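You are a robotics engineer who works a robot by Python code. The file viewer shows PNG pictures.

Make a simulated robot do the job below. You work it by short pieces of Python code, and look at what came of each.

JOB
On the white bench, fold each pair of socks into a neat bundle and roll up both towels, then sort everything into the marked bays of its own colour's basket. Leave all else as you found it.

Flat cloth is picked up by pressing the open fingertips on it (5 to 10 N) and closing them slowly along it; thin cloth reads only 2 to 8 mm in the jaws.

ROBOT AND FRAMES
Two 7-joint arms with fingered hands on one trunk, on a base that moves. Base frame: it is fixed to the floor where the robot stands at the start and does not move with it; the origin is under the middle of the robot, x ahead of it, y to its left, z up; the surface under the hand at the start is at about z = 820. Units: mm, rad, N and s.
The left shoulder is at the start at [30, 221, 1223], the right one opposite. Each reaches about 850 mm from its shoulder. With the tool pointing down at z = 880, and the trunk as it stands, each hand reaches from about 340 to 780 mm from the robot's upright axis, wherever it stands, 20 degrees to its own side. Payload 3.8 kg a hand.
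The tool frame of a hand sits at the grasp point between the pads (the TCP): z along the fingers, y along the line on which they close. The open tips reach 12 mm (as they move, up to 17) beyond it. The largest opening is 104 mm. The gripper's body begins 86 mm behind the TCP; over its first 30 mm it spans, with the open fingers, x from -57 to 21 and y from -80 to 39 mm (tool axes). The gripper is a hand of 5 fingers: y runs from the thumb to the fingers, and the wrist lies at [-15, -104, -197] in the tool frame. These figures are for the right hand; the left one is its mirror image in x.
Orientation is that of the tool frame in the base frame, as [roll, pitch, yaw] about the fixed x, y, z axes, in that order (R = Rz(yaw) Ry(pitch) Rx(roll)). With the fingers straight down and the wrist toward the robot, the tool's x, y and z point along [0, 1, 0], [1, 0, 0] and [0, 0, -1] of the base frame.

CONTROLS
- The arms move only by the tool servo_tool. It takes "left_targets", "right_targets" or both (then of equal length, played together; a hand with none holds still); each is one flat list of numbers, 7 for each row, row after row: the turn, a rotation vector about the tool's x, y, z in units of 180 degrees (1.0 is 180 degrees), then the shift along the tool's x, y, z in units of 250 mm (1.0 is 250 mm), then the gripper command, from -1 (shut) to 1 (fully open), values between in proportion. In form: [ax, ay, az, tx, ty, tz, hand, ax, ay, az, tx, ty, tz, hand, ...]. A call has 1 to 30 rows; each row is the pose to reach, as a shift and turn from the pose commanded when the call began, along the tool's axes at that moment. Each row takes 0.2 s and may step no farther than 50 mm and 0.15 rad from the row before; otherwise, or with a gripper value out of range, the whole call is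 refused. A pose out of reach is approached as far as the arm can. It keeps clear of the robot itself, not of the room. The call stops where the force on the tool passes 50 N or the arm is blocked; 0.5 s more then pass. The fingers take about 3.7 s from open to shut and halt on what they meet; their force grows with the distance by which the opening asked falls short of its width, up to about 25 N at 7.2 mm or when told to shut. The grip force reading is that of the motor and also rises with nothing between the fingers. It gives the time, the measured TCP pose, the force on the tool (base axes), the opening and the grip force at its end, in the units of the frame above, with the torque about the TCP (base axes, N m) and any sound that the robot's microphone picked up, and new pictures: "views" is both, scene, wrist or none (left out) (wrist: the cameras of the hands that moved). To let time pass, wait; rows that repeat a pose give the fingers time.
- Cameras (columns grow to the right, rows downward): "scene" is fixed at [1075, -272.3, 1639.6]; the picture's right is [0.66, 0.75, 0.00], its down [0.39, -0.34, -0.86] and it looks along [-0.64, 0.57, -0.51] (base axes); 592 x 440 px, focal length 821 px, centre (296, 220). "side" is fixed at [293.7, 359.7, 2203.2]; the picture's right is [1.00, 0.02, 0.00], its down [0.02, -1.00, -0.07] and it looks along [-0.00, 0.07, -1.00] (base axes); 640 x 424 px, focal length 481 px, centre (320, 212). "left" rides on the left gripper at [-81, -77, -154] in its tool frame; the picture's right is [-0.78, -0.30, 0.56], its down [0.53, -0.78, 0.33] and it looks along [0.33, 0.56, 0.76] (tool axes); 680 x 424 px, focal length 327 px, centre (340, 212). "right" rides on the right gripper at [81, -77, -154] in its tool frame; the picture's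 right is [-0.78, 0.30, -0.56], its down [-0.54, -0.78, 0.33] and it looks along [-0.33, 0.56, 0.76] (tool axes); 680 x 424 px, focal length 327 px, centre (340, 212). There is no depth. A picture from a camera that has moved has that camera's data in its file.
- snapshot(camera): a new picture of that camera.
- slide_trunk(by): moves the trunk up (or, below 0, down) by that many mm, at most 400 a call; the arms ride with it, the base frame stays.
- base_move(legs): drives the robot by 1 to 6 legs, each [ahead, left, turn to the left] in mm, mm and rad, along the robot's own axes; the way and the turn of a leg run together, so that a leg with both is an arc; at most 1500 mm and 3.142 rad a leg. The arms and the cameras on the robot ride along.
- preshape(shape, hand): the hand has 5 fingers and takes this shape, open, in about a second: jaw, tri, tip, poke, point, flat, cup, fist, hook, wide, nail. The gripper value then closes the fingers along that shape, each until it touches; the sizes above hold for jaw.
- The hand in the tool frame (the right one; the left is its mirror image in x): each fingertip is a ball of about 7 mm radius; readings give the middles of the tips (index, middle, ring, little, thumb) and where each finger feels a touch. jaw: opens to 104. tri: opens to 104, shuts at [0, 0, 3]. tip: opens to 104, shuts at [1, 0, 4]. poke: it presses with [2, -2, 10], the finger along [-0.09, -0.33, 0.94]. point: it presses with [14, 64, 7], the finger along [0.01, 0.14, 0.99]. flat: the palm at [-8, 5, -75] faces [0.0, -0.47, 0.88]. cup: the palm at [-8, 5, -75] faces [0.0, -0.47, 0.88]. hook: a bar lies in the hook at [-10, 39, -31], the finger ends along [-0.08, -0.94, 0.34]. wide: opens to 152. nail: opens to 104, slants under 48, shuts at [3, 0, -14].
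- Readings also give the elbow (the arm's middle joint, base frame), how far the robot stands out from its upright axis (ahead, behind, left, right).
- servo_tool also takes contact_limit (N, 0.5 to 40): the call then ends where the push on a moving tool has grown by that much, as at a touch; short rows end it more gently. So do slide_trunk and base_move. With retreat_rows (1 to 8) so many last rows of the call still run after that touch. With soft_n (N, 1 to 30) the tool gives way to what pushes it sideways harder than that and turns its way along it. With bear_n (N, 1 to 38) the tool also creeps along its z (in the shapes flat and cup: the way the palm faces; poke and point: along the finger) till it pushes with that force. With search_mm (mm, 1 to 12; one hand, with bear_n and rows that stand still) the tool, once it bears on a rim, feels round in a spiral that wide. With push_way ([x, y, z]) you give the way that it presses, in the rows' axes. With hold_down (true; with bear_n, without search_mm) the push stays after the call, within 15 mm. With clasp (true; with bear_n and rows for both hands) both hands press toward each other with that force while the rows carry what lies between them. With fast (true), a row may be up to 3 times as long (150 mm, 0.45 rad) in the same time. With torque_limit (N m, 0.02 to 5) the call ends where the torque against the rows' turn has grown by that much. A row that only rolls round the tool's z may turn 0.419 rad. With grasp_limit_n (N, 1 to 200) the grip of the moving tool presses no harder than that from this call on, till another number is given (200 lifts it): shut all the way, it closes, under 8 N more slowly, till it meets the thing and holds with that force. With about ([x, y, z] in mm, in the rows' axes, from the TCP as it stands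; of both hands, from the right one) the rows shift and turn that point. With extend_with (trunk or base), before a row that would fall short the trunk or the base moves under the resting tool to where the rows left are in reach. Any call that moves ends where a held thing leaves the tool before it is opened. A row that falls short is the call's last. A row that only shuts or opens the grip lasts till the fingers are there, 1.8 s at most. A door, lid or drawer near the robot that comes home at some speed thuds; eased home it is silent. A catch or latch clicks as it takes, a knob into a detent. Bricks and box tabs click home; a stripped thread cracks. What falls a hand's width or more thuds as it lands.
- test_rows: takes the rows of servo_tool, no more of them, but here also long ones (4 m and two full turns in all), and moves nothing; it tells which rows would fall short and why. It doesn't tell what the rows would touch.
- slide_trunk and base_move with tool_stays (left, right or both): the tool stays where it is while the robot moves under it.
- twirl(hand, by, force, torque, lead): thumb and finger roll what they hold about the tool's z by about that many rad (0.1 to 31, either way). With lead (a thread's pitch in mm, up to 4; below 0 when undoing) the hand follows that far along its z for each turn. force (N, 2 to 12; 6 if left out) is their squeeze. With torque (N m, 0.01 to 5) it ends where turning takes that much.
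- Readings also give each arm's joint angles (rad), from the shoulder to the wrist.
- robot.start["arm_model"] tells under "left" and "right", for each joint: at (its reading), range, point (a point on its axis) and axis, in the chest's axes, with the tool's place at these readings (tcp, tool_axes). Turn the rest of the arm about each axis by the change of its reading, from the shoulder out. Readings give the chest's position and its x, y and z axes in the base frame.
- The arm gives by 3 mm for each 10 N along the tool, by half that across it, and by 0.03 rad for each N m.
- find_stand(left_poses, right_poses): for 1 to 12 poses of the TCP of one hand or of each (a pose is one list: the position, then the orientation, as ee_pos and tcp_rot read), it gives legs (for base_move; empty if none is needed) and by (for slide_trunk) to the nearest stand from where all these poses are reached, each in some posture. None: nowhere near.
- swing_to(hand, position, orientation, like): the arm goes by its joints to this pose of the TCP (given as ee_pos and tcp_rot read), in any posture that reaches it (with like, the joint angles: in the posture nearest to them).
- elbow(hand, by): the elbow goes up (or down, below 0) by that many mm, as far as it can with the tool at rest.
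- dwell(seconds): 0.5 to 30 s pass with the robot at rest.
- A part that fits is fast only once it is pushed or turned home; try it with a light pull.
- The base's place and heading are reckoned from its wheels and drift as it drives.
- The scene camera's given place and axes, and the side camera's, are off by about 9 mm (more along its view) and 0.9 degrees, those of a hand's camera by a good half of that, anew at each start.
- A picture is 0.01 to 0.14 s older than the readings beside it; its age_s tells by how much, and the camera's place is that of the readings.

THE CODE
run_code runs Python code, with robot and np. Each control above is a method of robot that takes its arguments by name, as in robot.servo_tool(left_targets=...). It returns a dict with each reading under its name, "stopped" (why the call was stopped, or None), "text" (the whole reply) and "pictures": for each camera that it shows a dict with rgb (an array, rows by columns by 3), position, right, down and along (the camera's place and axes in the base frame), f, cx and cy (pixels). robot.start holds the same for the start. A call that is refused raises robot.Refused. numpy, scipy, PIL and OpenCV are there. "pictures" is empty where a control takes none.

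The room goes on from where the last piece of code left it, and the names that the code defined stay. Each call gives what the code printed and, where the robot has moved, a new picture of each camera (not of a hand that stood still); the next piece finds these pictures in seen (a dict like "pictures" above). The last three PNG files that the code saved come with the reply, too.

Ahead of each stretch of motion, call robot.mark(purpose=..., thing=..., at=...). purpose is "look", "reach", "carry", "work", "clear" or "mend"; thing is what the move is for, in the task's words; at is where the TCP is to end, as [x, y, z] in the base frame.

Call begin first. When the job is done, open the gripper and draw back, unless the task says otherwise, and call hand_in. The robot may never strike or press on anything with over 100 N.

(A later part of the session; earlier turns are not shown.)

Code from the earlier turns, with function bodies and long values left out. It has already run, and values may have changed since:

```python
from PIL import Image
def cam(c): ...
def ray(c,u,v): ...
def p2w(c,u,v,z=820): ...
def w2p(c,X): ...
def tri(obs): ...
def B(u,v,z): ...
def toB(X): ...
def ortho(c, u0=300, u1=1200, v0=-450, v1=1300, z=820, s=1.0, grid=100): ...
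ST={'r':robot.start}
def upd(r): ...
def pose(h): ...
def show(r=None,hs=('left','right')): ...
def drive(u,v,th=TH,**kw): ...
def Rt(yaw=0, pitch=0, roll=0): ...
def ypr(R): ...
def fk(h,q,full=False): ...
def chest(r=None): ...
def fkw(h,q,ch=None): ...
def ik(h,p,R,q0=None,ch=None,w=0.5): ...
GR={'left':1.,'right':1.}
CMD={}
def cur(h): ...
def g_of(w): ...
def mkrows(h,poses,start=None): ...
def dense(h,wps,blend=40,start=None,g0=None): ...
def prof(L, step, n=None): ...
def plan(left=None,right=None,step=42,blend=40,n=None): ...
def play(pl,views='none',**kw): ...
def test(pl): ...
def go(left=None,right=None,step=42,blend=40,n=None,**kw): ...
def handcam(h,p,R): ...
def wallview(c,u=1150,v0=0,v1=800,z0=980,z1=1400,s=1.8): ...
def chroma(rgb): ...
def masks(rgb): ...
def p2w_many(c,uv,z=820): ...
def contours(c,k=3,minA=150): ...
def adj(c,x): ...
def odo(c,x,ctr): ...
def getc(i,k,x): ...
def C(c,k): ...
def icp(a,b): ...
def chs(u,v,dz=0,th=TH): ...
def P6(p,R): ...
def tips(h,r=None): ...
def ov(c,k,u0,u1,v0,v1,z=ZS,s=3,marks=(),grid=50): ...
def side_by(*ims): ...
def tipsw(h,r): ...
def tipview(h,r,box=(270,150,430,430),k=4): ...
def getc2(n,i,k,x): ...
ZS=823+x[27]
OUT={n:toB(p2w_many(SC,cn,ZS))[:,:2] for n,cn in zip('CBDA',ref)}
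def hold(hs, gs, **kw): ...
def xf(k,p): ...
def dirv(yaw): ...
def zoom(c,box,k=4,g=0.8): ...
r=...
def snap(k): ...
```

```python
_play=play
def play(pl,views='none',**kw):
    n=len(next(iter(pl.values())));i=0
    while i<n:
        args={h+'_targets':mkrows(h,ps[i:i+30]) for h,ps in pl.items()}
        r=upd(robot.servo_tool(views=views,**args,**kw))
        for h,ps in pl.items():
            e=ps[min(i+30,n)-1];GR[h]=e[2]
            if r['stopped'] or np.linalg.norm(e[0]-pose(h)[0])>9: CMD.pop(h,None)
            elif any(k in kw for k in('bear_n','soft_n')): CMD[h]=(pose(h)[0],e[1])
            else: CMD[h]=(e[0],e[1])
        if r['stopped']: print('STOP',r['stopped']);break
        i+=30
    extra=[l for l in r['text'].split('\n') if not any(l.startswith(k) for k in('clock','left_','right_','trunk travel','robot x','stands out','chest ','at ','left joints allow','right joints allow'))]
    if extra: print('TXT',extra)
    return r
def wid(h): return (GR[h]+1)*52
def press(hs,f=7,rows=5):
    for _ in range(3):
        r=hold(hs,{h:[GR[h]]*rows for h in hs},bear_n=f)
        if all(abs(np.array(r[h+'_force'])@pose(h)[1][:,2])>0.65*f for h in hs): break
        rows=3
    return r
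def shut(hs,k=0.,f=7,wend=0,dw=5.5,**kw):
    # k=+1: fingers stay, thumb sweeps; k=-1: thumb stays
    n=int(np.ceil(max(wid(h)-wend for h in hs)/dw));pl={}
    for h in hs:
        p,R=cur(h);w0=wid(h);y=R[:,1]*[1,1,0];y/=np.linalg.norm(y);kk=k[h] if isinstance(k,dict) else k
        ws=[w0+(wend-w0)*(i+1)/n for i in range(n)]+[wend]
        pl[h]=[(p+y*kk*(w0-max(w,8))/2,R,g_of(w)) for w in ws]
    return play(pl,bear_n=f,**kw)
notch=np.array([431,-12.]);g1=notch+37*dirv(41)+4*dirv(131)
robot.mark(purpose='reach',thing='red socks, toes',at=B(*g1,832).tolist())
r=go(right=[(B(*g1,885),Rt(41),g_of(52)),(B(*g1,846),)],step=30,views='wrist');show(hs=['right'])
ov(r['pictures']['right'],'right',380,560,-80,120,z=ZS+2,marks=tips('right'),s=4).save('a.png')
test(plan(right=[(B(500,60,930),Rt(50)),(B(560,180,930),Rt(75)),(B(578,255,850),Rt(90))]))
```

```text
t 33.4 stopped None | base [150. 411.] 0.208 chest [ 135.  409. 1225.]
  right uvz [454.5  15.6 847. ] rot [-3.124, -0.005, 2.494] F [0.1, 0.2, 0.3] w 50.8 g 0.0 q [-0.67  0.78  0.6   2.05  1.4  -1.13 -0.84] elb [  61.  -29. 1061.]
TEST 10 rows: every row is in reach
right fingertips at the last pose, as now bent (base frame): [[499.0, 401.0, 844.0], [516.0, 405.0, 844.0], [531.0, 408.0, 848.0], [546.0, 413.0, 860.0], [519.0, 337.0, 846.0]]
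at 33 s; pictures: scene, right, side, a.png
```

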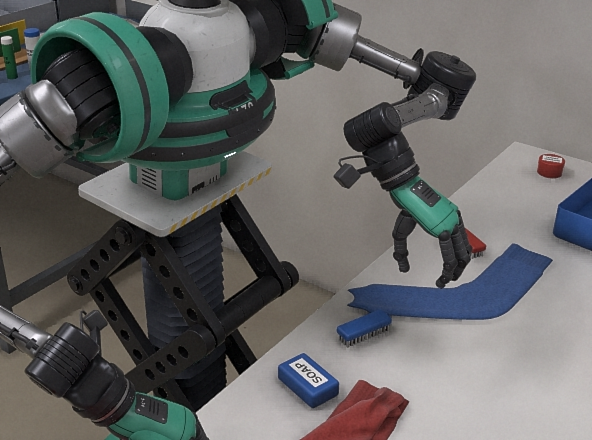

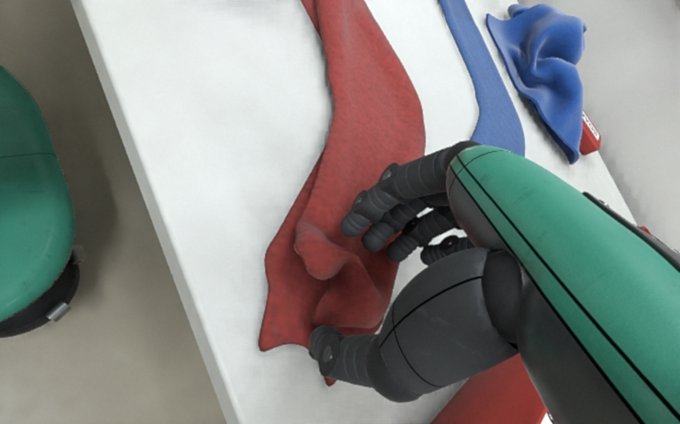

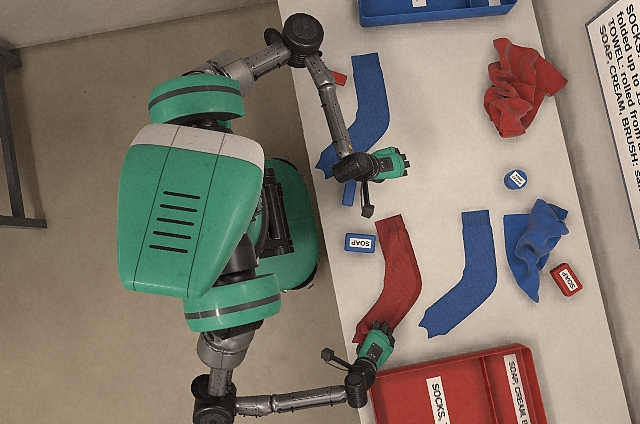

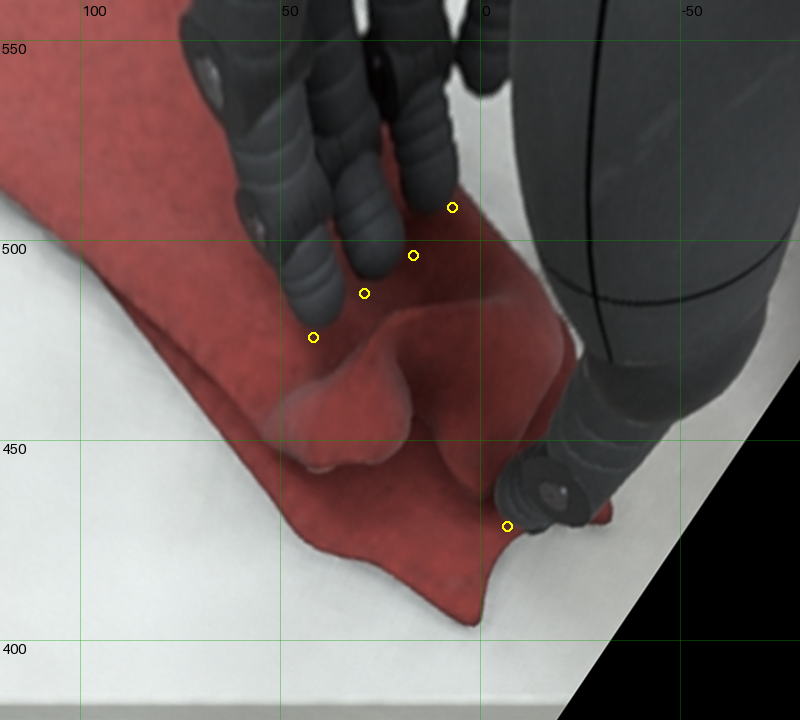

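```python
g1=g1+4*dirv(41)
r=go(right=[(B(*g1,837),)],n=1)
r=press(['right']);show(hs=['right'])
r=shut(['right'],k=0.7,views='wrist');show(hs=['right'])
Image.fromarray(r['pictures']['right']['rgb']).save('a.png')
robot.mark(purpose='work',thing='red socks, fold foot onto leg',at=B(578,255,850).tolist())
pe=toB(pose('right')[0])
r=go(right=[(B(pe[0]+4,pe[1]+4,860),),(B(pe[0]+22,pe[1]+22,895),Rt(46))],step=20,views='wrist');show(hs=['right'])
```

```text
t 35.5 stopped None | base [150. 411.] 0.208 chest [ 134.  409. 1225.]
  right uvz [457.9  18.4 831.5] rot [-3.134, 0.0, 2.495] F [-0.3, 0.3, 4.9] w 51.3 g 0.0 q [-0.65  0.77  0.55  2.02  1.39 -1.09 -0.87] elb [  64.  -27. 1056.]
t 38.3 stopped None | base [150. 411.] 0.208 chest [ 134.  410. 1225.]
  right uvz [470.   27.9 829.9] rot [-3.133, 0.002, 2.495] F [1.1, -0.4, 8.0] w 6.9 g 24.5 q [-0.61  0.8   0.49  2.01  1.36 -1.08 -0.83] elb [  74.  -30. 1055.]
t 40.3 stopped None | base [150. 411.] 0.208 chest [ 135.  409. 1225.]
  right uvz [491.8  50.4 891.3] rot [-3.128, -0.003, 2.583] F [0.0, 0.1, 0.0] w 1.4 g 25.3 q [-0.52  0.91  0.52  2.09  1.43 -1.19 -0.73] elb [ 104.  -52. 1069.]
at 41 s; pictures: scene, right, side, a.png
```

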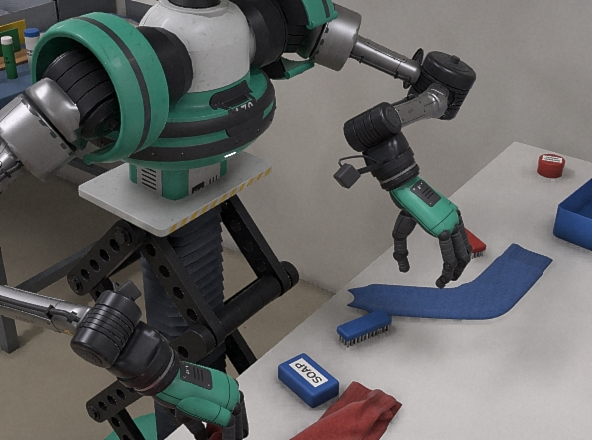

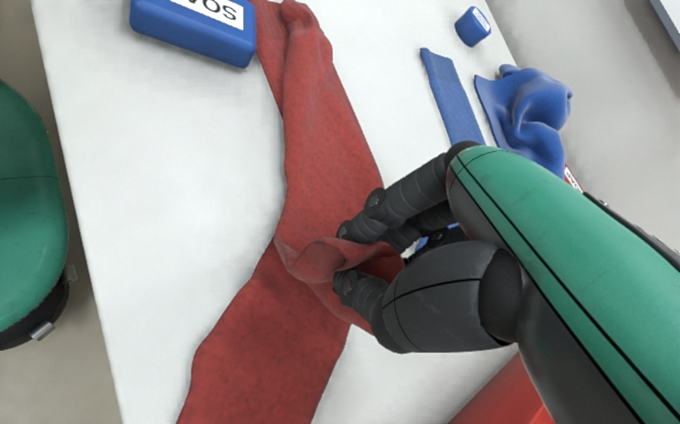

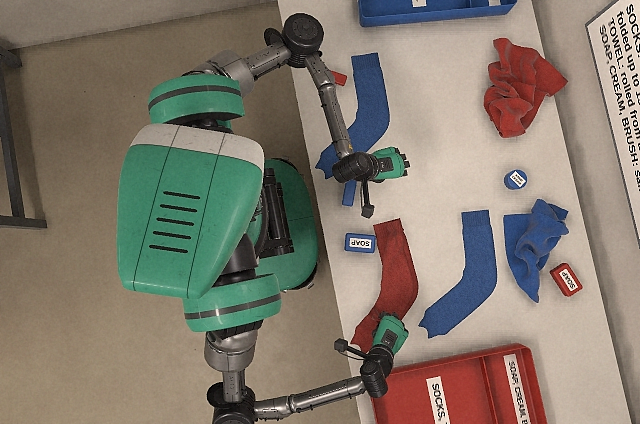

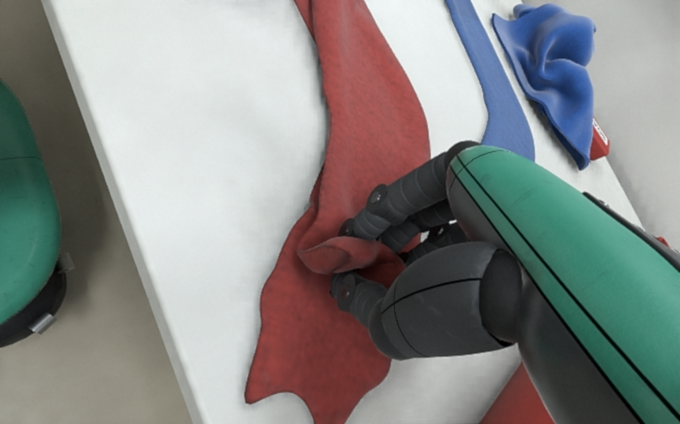

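```python
side_by(ov(seen['side'],'side',380,700,-80,380,z=ZS,marks=list(OUT['C'][::25]),s=2),ov(seen['right'],'right',380,700,-80,380,z=ZS,marks=list(OUT['C'][::25]),s=2)).save('a.png')
```

```text
at 41 s; pictures: a.png
```

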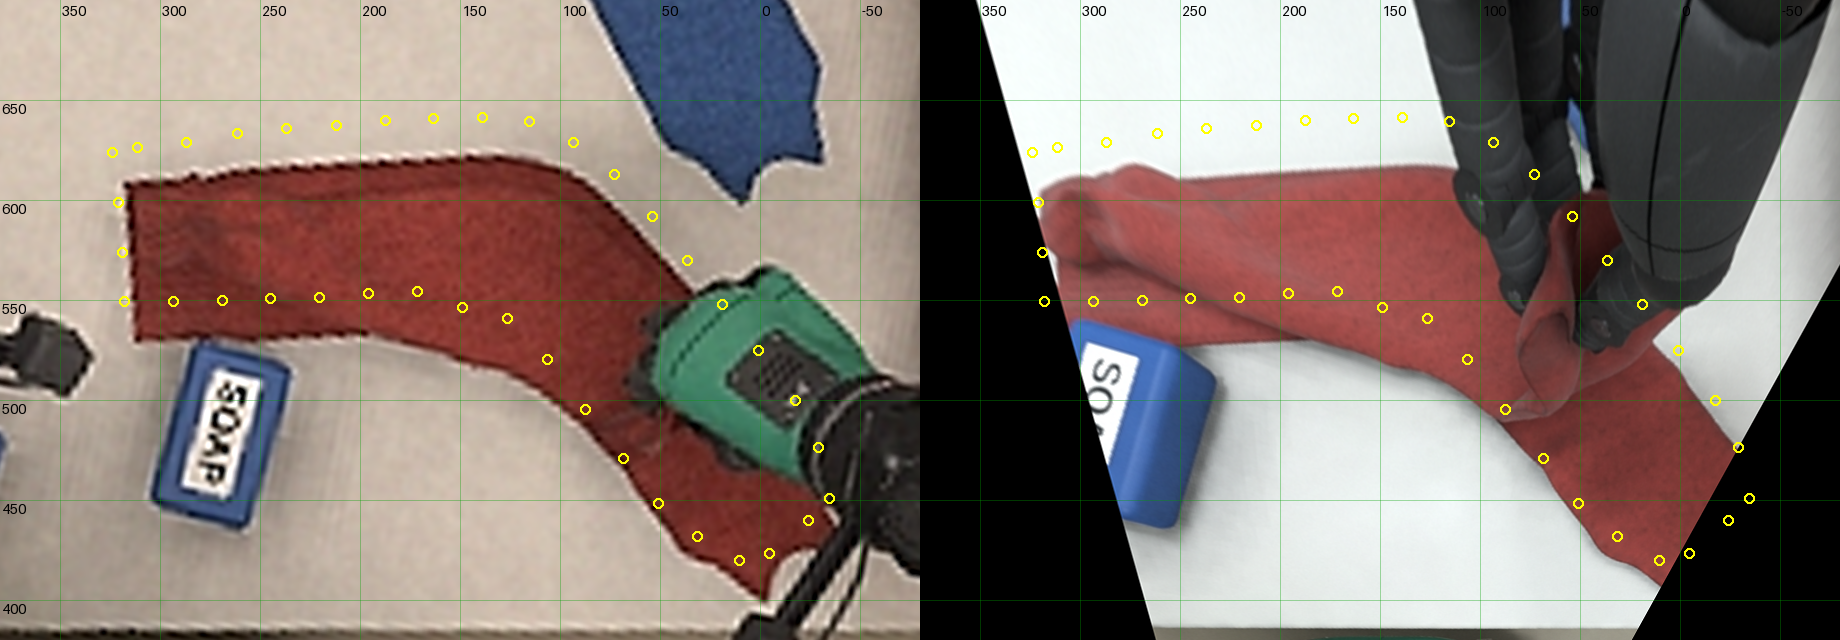

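```python
bend=np.array([561,112.])
wp=[(B(*(bend-45*dirv(42)),920),Rt(54)),(B(*bend,932),Rt(64)),(B(564,162,914),Rt(76)),(B(567,207,880),Rt(86)),(B(568,230,852),Rt(88))]
r=go(right=wp,step=22,blend=20,views='both');show(hs=['right'])
side_by(ov(snap('side'),'side',380,700,-80,380,z=ZS,s=2),zoom(r['pictures']['scene'],(270,330,450,440),5)).save('a.png')
```

```text
t 43.7 stopped None | base [150. 411.] 0.208 chest [ 135.  409. 1225.]
  right uvz [568.8 230.5 845.4] rot [-3.133, -0.011, -2.974] F [0.2, -0.3, 0.1] w 1.2 g 24.4 q [ 0.44  0.77 -0.51  1.73  1.4  -1.37 -1.07] elb [ 280.   -4. 1028.]
at 44 s; pictures: scene, right, side, a.png
```

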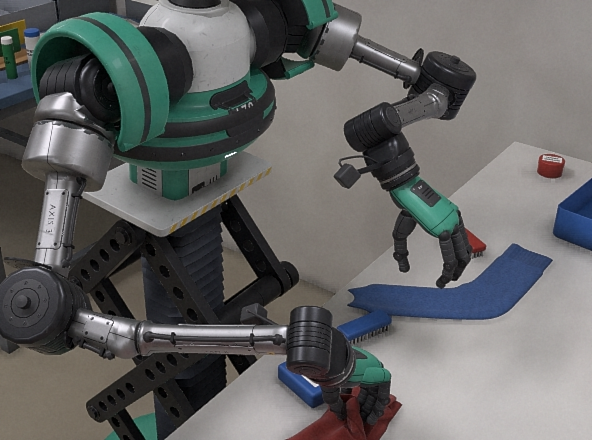

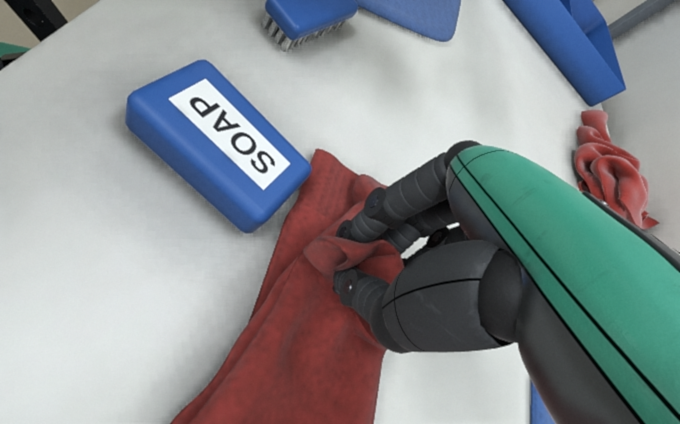

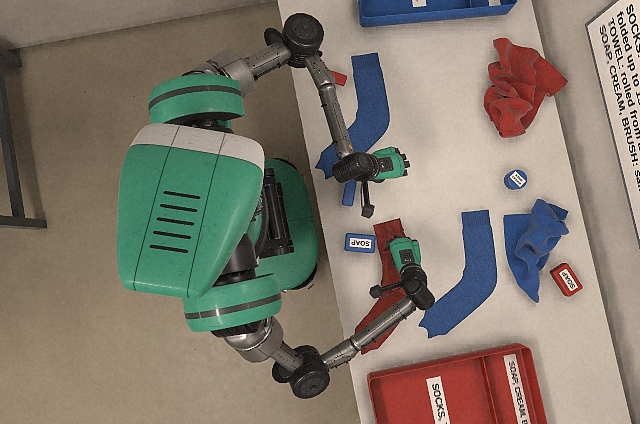

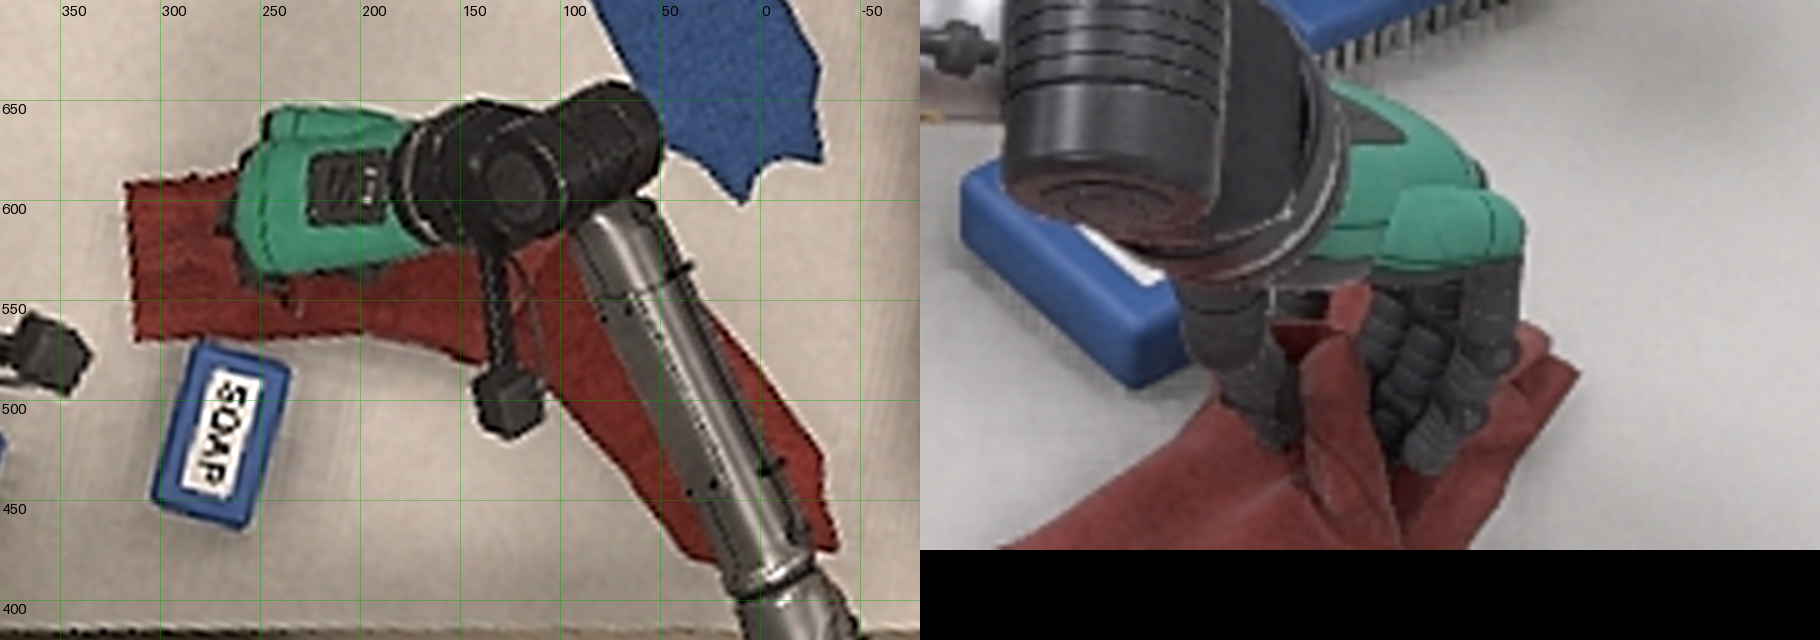

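```python
def sync():
    CMD.clear()
_cur=cur
def cur(h):
    p,R=pose(h)
    if h in CMD and np.linalg.norm(ST['r'][h+'_force'])>2.0: return CMD[h]
    return p,R
robot.mark(purpose='clear',thing='red socks',at=B(568,265,900).tolist())
r=go(right=[(B(569,231,850),None,g_of(34))],n=4)
r=go(right=[(B(570,255,858),None,g_of(36)),(B(570,268,885),None,g_of(40)),(B(560,250,915),Rt(80),g_of(44))],step=20,blend=12)
robot.mark(purpose='reach',thing='red socks, lower toe',at=B(450,10,832).tolist())
r=go(right=[(B(490,70,915),Rt(52),g_of(44)),(B(448,6,875),Rt(41),g_of(44))],views='wrist');show(hs=['right'])
side_by(ov(snap('side'),'side',380,700,-80,380,z=ZS,s=2),ov(r['pictures']['right'],'right',380,700,-80,380,z=ZS,s=2,marks=tips('right'))).save('a.png')
```

```text
t 49.4 stopped None | base [150. 411.] 0.208 chest [ 135.  409. 1226.]
  right uvz [448.4   6.5 874.8] rot [3.142, -0.002, 2.496] F [0.0, 0.3, 0.2] w 42.6 g 0.0 q [-0.71  0.76  0.7   2.09  1.46 -1.19 -0.86] elb [  53.  -28. 1067.]
at 49 s; pictures: scene, right, side, a.png
```

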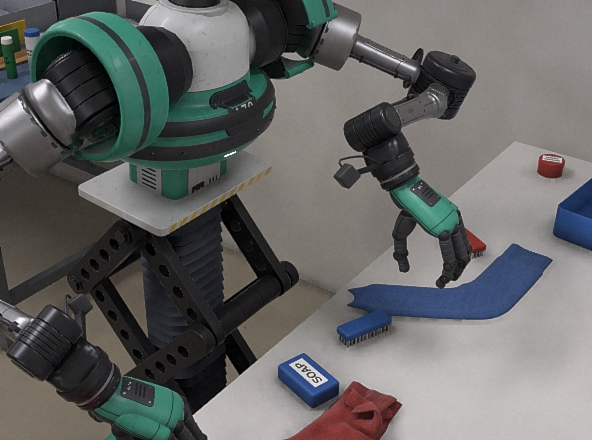

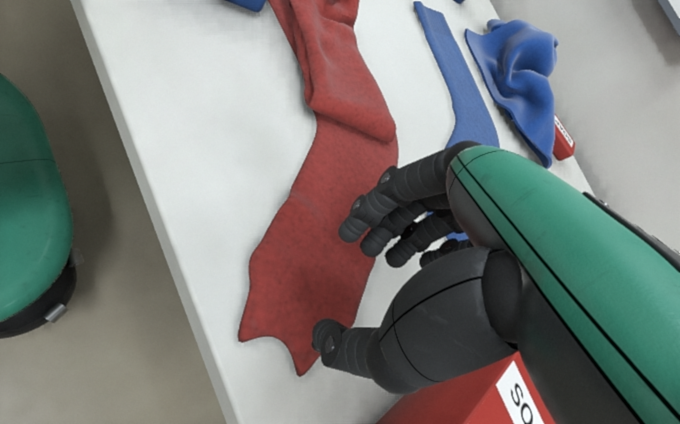

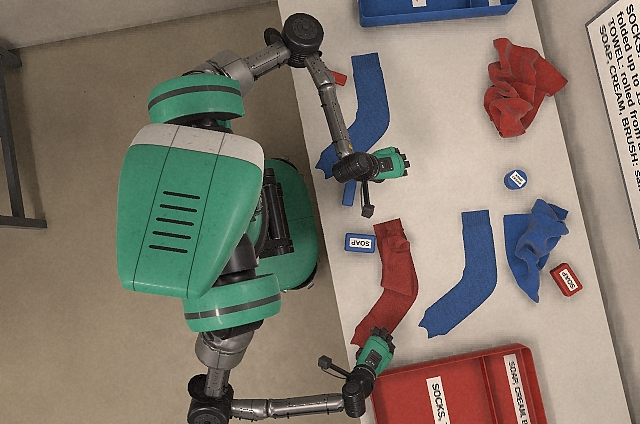

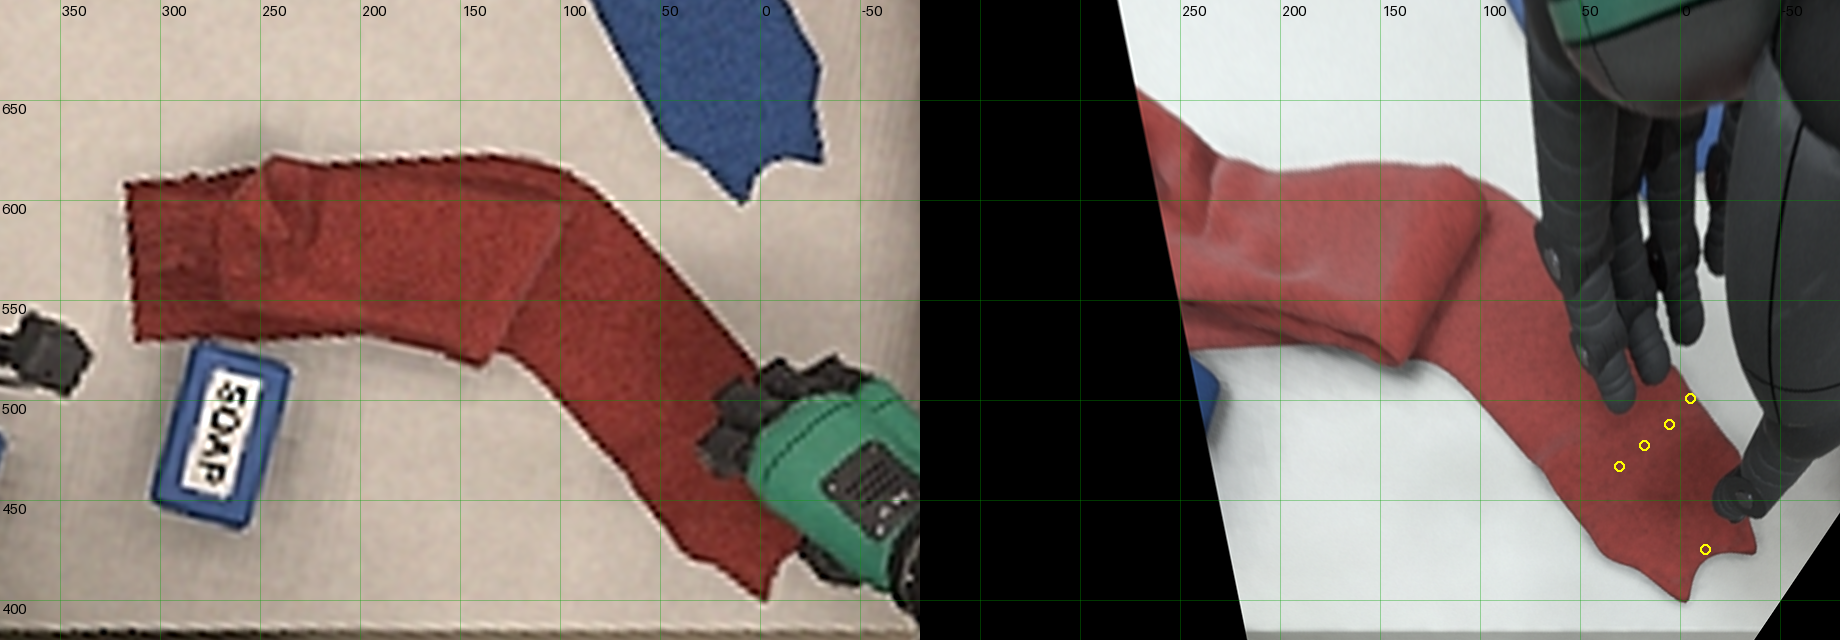

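```python
g1=np.array([421,-13.])+37*dirv(42)+3*dirv(132)
r=go(right=[(B(*g1,850),Rt(42,-2),g_of(44)),(B(*g1,835),)],step=20,blend=8)
r=press(['right'],rows=4);show(hs=['right'])
r=shut(['right'],k=0.4,views='wrist');show(hs=['right'])
Image.fromarray(r['pictures']['right']['rgb']).save('a.png')
robot.mark(purpose='work',thing='red socks, fold lower foot onto leg',at=B(570,245,860).tolist())
pe=toB(pose('right')[0])
r=go(right=[(B(pe[0]+4,pe[1]+4,856),),(B(pe[0]+26,pe[1]+25,895),Rt(46))],step=20,views='wrist');show(hs=['right'])
```

```text
t 52.0 stopped None | base [150. 411.] 0.208 chest [ 134.  409. 1226.]
  right uvz [447.1  14.2 830.2] rot [-3.115, -0.001, 2.517] F [-0.6, -0.2, 6.5] w 42.8 g 0.1 q [-0.68  0.77  0.57  2.02  1.4  -1.11 -0.9 ] elb [  58.  -25. 1061.]
t 54.3 stopped None | base [150. 411.] 0.208 chest [ 135.  409. 1226.]
  right uvz [452.1  18.4 828.8] rot [-3.114, -0.002, 2.515] F [0.5, 0.4, 3.9] w 5.1 g 24.5 q [-0.66  0.78  0.55  2.02  1.38 -1.1  -0.88] elb [  63.  -28. 1060.]
STOP stopped in row 1 (right hand): the held thing left the tool; the commanded pose is now the measured one
TXT ['stopped in row 1 (right hand): the held thing left the tool; the commanded pose is now the measured one']
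t 55.1 stopped stopped in row 1 (right hand): the held thing left the tool; the commanded pose is now the measured one | base [150. 411.] 0.208 chest [ 135.  409. 1226.]
  right uvz [453.2  19.8 834. ] rot [-3.11, -0.003, 2.517] F [0.1, 0.2, -0.2] w 0.0 g 0.0 q [-0.66  0.78  0.56  2.04  1.38 -1.12 -0.86] elb [  64.  -29. 1061.]
at 56 s; pictures: scene, right, side, a.png
```

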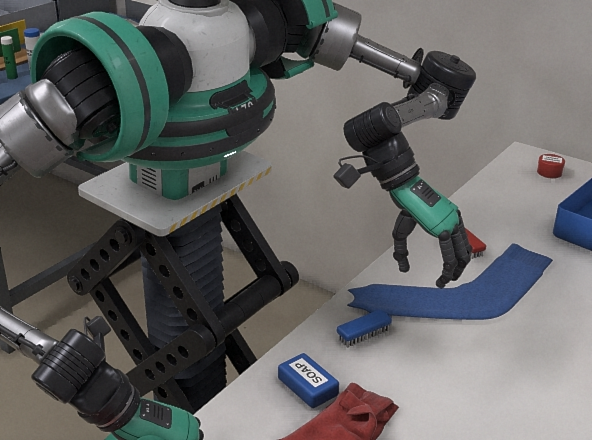

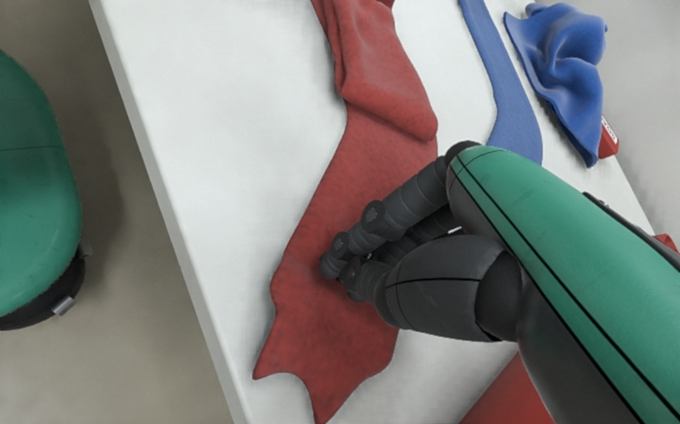

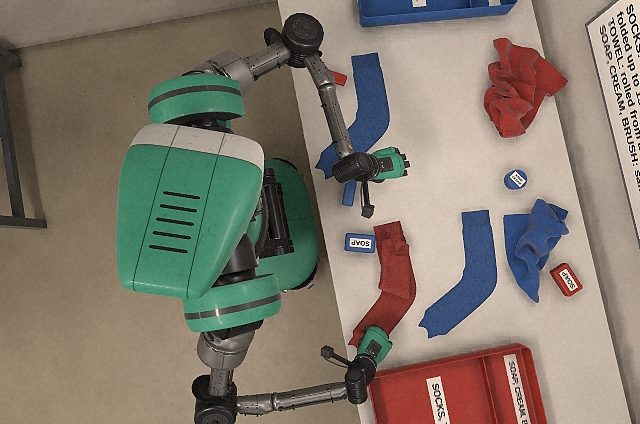

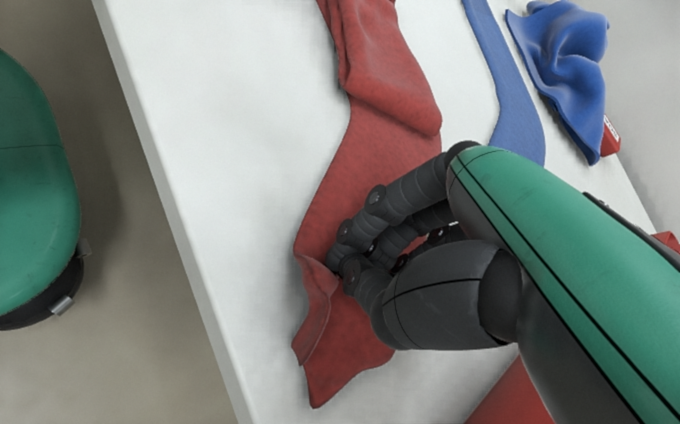

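```python
robot.mark(purpose='mend',thing='red socks, lower toe',at=B(432,0,832).tolist())
r=go(right=[(B(448,15,848),None,g_of(15)),(B(430,-3,852),Rt(42,-5),g_of(42))],n=8,views='wrist');show(hs=['right'])
side_by(ov(snap('side'),'side',380,700,-80,380,z=ZS,s=2),ov(r['pictures']['right'],'right',370,520,-80,100,z=824,s=4,marks=tips('right'))).save('a.png')
print(tips('right').round(1))
```

```text
t 58.3 stopped None | base [150. 411.] 0.208 chest [ 135.  409. 1226.]
  right uvz [429.4  -3.5 852.4] rot [-3.059, -0.002, 2.513] F [0.0, 0.1, 0.0] w 39.3 g 0.1 q [-0.74  0.77  0.68  2.07  1.4  -1.2  -0.87] elb [  48.  -28. 1071.]
[[445.   19.8 846.1]
 [456.7   7.1 846.5]
 [468.2  -4.9 849.9]
 [481.4 -15.1 861.1]
 [407.5 -23.2 852.2]]
at 58 s; pictures: scene, right, side, a.png
```

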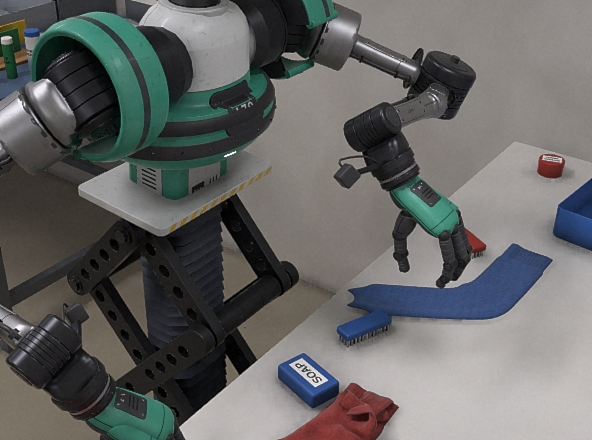

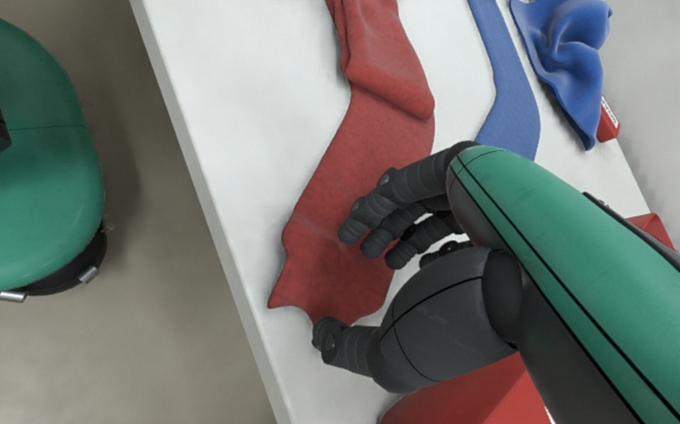

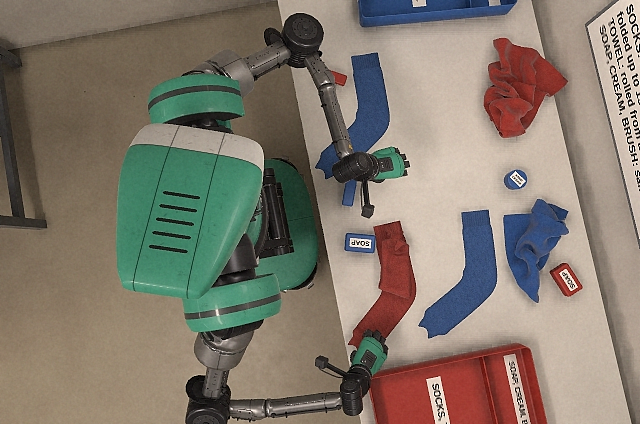

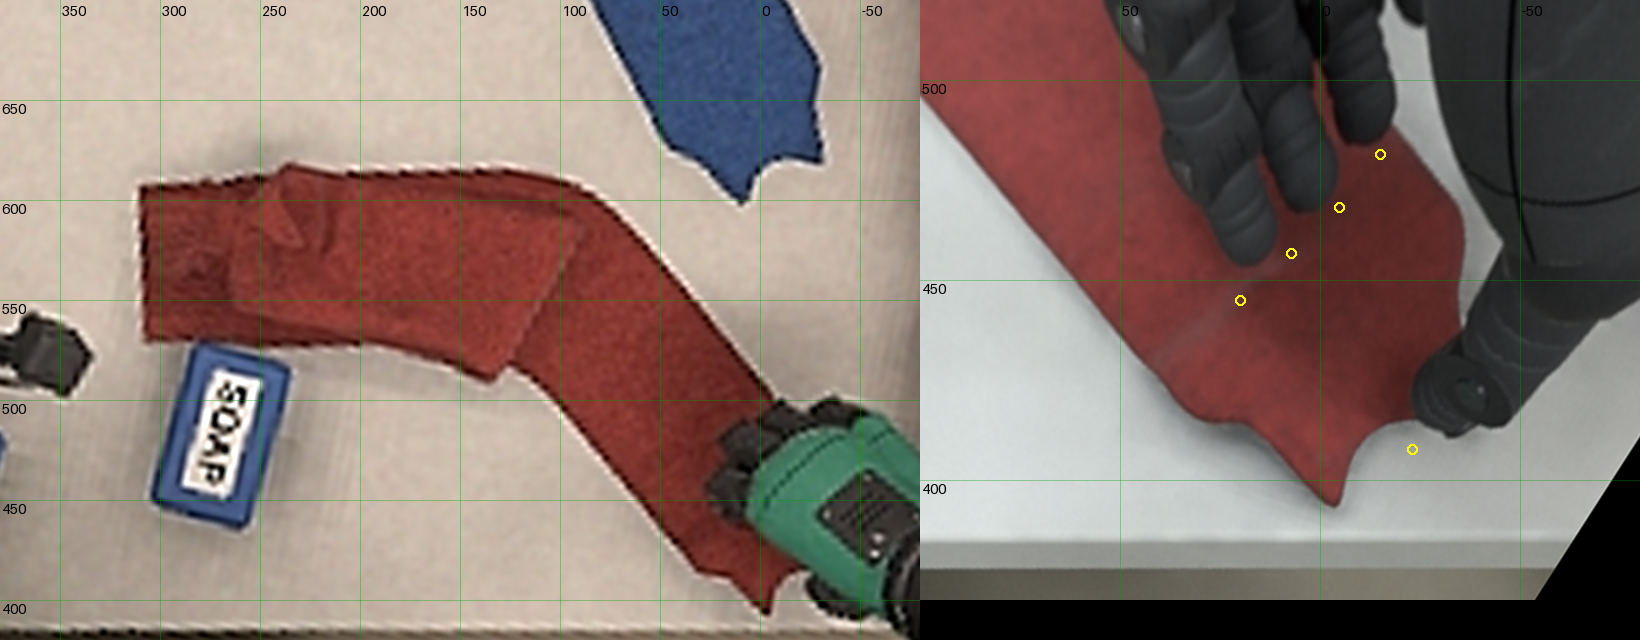

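```python
g1=np.array([432,2.])
r=go(right=[(B(*g1,843),Rt(42,4),g_of(44)),(B(*g1,833),)],step=14,blend=8)
r=press(['right'],f=8,rows=4);show(hs=['right']);print(tips('right').round(1),[k for k in r if 'touch' in k])
r=shut(['right'],k=0.6,f=8,views='wrist');show(hs=['right']);print(tips('right').round(1))
zoom(r['pictures']['right'],(230,170,450,400),4).save('a.png')
```

```text
t 60.9 stopped None | base [150. 411.] 0.208 chest [ 134.  410. 1226.]
  right uvz [432.8   2.6 830.5] rot [3.084, 0.005, 2.515] F [-0.8, -0.3, 7.7] w 43.0 g 0.2 q [-0.71  0.66  0.65  2.    1.48 -1.13 -1.06] elb [  39.   -6. 1052.]
[[449.6  26.  828.2]
 [461.9  14.7 827.7]
 [472.8   1.5 832.3]
 [483.9  -8.  844.9]
 [410.3 -17.9 826.1]] ['right_touch']
t 63.3 stopped None | base [150. 411.] 0.208 chest [ 134.  410. 1226.]
  right uvz [440.9  10.7 828.7] rot [3.07, 0.007, 2.516] F [-1.5, -0.1, 10.3] w 9.2 g 24.4 q [-0.69  0.67  0.62  2.    1.48 -1.11 -1.04] elb [  43.   -7. 1048.]
[[447.1  23.7 825.5]
 [456.5  10.3 826.7]
 [464.8  -5.7 828.7]
 [476.7 -15.6 841.5]
 [438.1  11.7 829.3]]
at 63 s; pictures: scene, right, side, a.png
```

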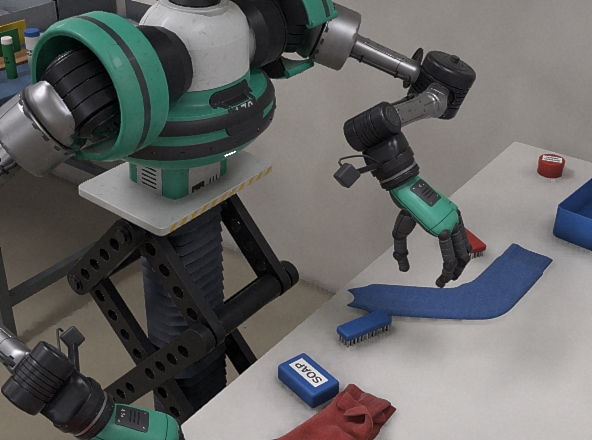

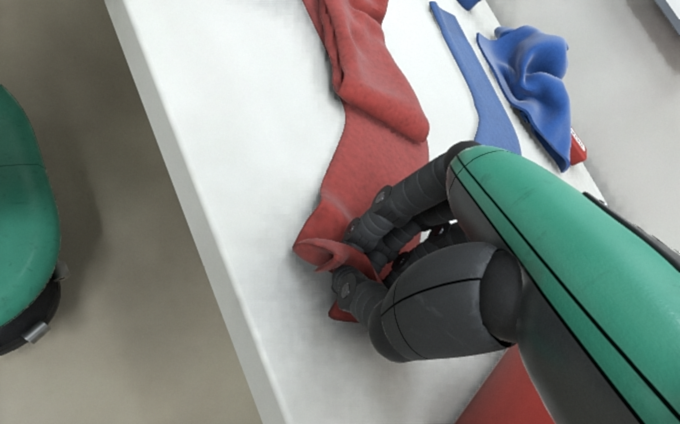

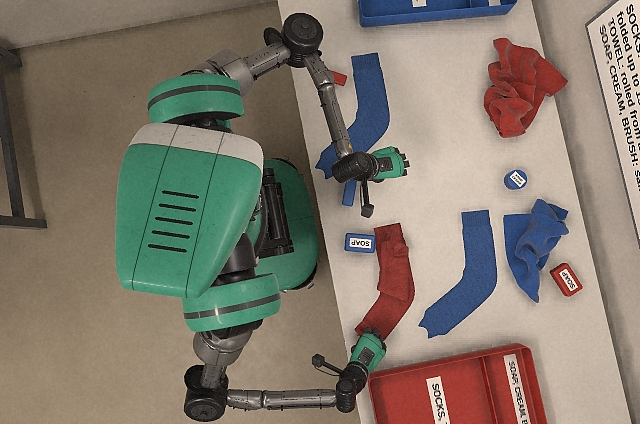

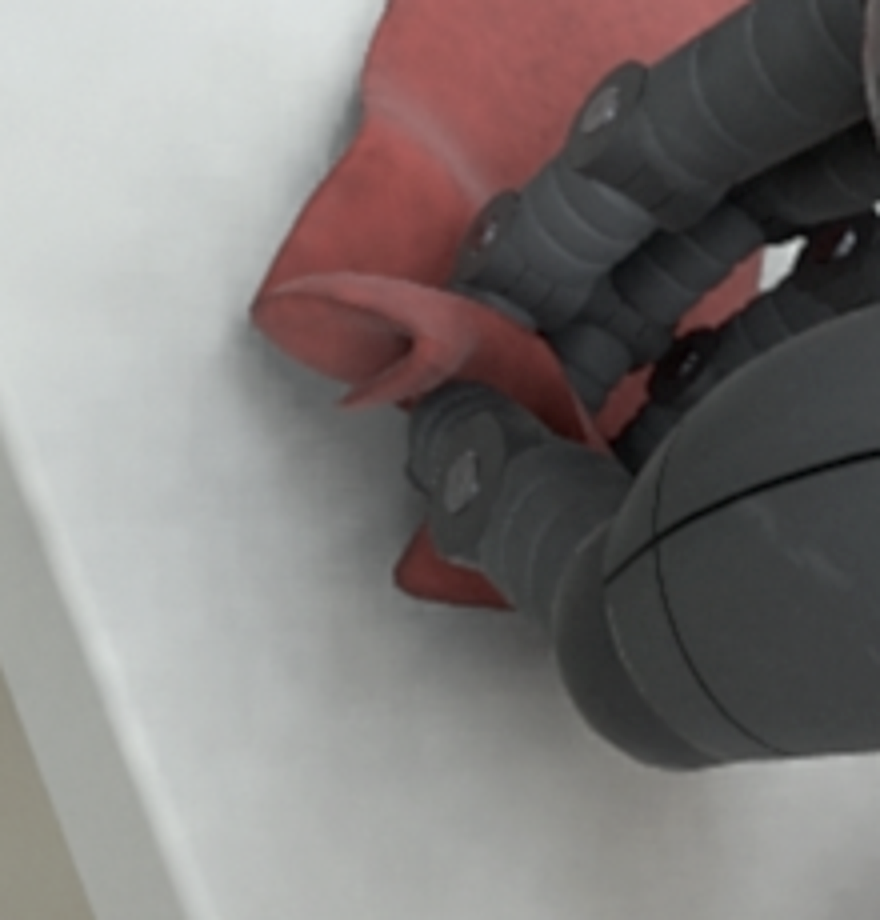

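```python
robot.mark(purpose='work',thing='red socks, fold lower foot onto leg',at=B(570,236,860).tolist())
bend=np.array([557,107.]);d_=(bend-[441,11]);d_/=np.linalg.norm(d_)
wp=[(B(445,14,856),),(B(*(bend-108*d_),898),Rt(46,3)),(B(*(bend-55*d_),935),Rt(54)),(B(*bend,950),Rt(64)),(B(564,162,932),Rt(76)),(B(569,208,897),Rt(86)),(B(571,238,860),Rt(88))]
r=go(right=wp,step=24,blend=20,views='both');show(hs=['right'])
side_by(ov(snap('side'),'side',380,700,-80,380,z=ZS,s=2),zoom(r['pictures']['scene'],(270,330,450,440),5)).save('a.png')
```

```text
t 67.3 stopped None | base [150. 411.] 0.208 chest [ 135.  409. 1226.]
  right uvz [571.1 236.9 855.7] rot [-3.138, 0.0, -2.965] F [0.1, 0.0, 0.2] w 4.1 g 24.8 q [ 0.48  0.79 -0.55  1.74  1.43 -1.35 -1.06] elb [ 286.   -8. 1035.]
at 67 s; pictures: scene, right, side, a.png
```

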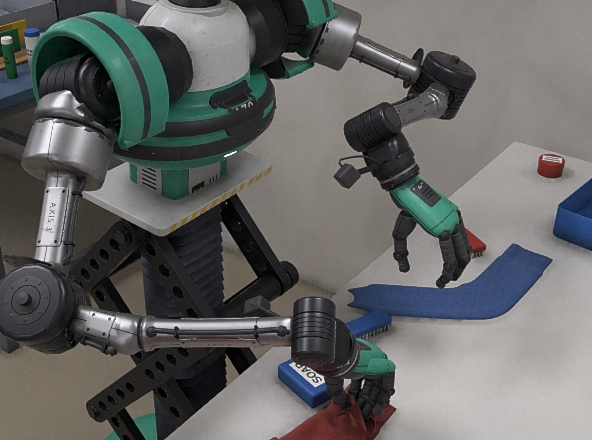

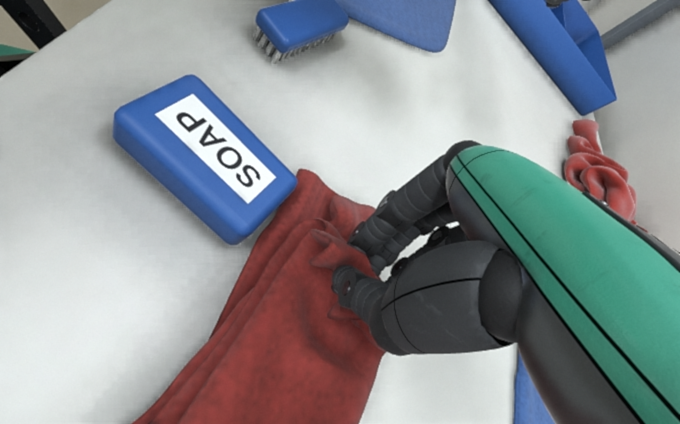

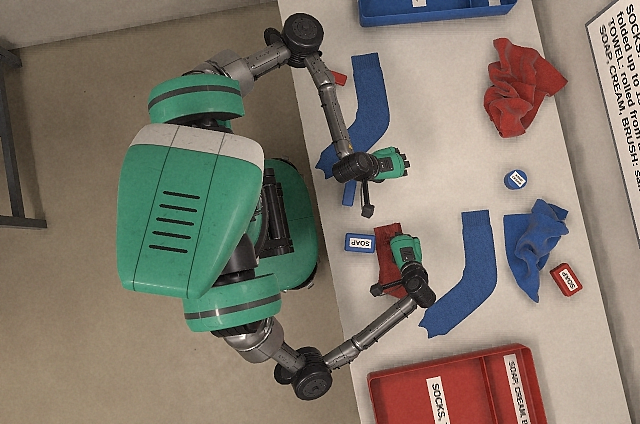

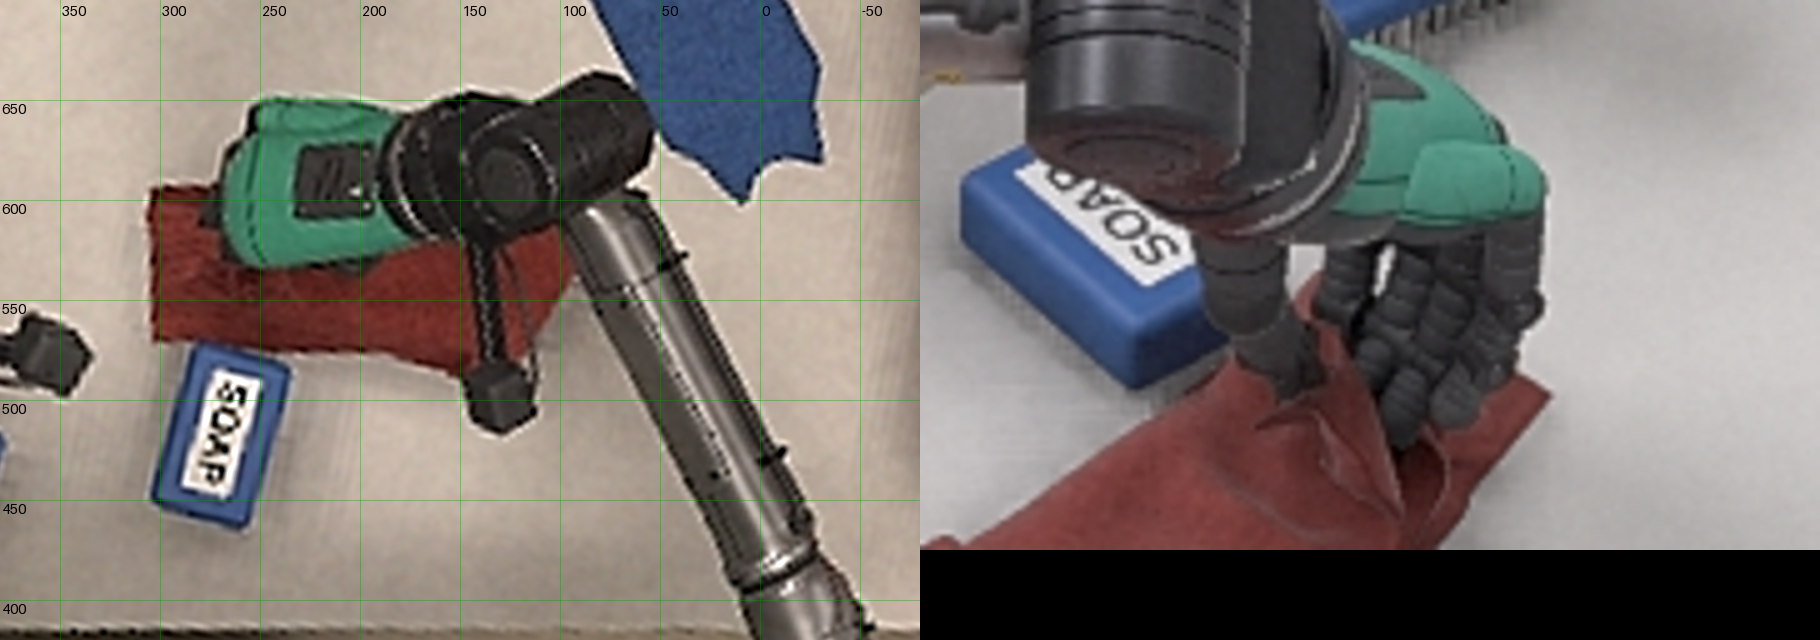

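```python
robot.mark(purpose='clear',thing='red socks',at=B(570,270,900).tolist())
r=go(right=[(B(571,238,856),None,g_of(30))],n=4)
r=go(right=[(B(572,258,860),None,g_of(34)),(B(572,272,888),None,g_of(40)),(B(568,240,920),Rt(82),g_of(48))],step=20,blend=12)
robot.mark(purpose='reach',thing='red socks, heel end',at=B(560,115,835).tolist())
r=go(right=[(B(555,130,915),Rt(70,3),g_of(56)),(B(548,95,890),Rt(64,4),g_of(60))],views='both');show(hs=['right'])
side_by(ov(snap('side'),'side',450,680,0,350,z=ZS+5,s=2.5),ov(r['pictures']['right'],'right',450,680,0,350,z=ZS+5,s=2.5,marks=tips('right'))).save('a.png')
zoom(r['pictures']['scene'],(250,350,430,440),7).save('b.png')
```

```text
t 72.4 stopped None | base [150. 411.] 0.208 chest [ 135.  409. 1226.]
  right uvz [547.5  94.9 889.5] rot [3.068, -0.003, 2.897] F [0.2, 0.1, 0.3] w 58.9 g 0.2 q [-0.09  1.14  0.01  1.86  1.71 -1.1  -1.  ] elb [ 186.  -77. 1100.]
at 72 s; pictures: scene, right, side, a.png, b.png
```

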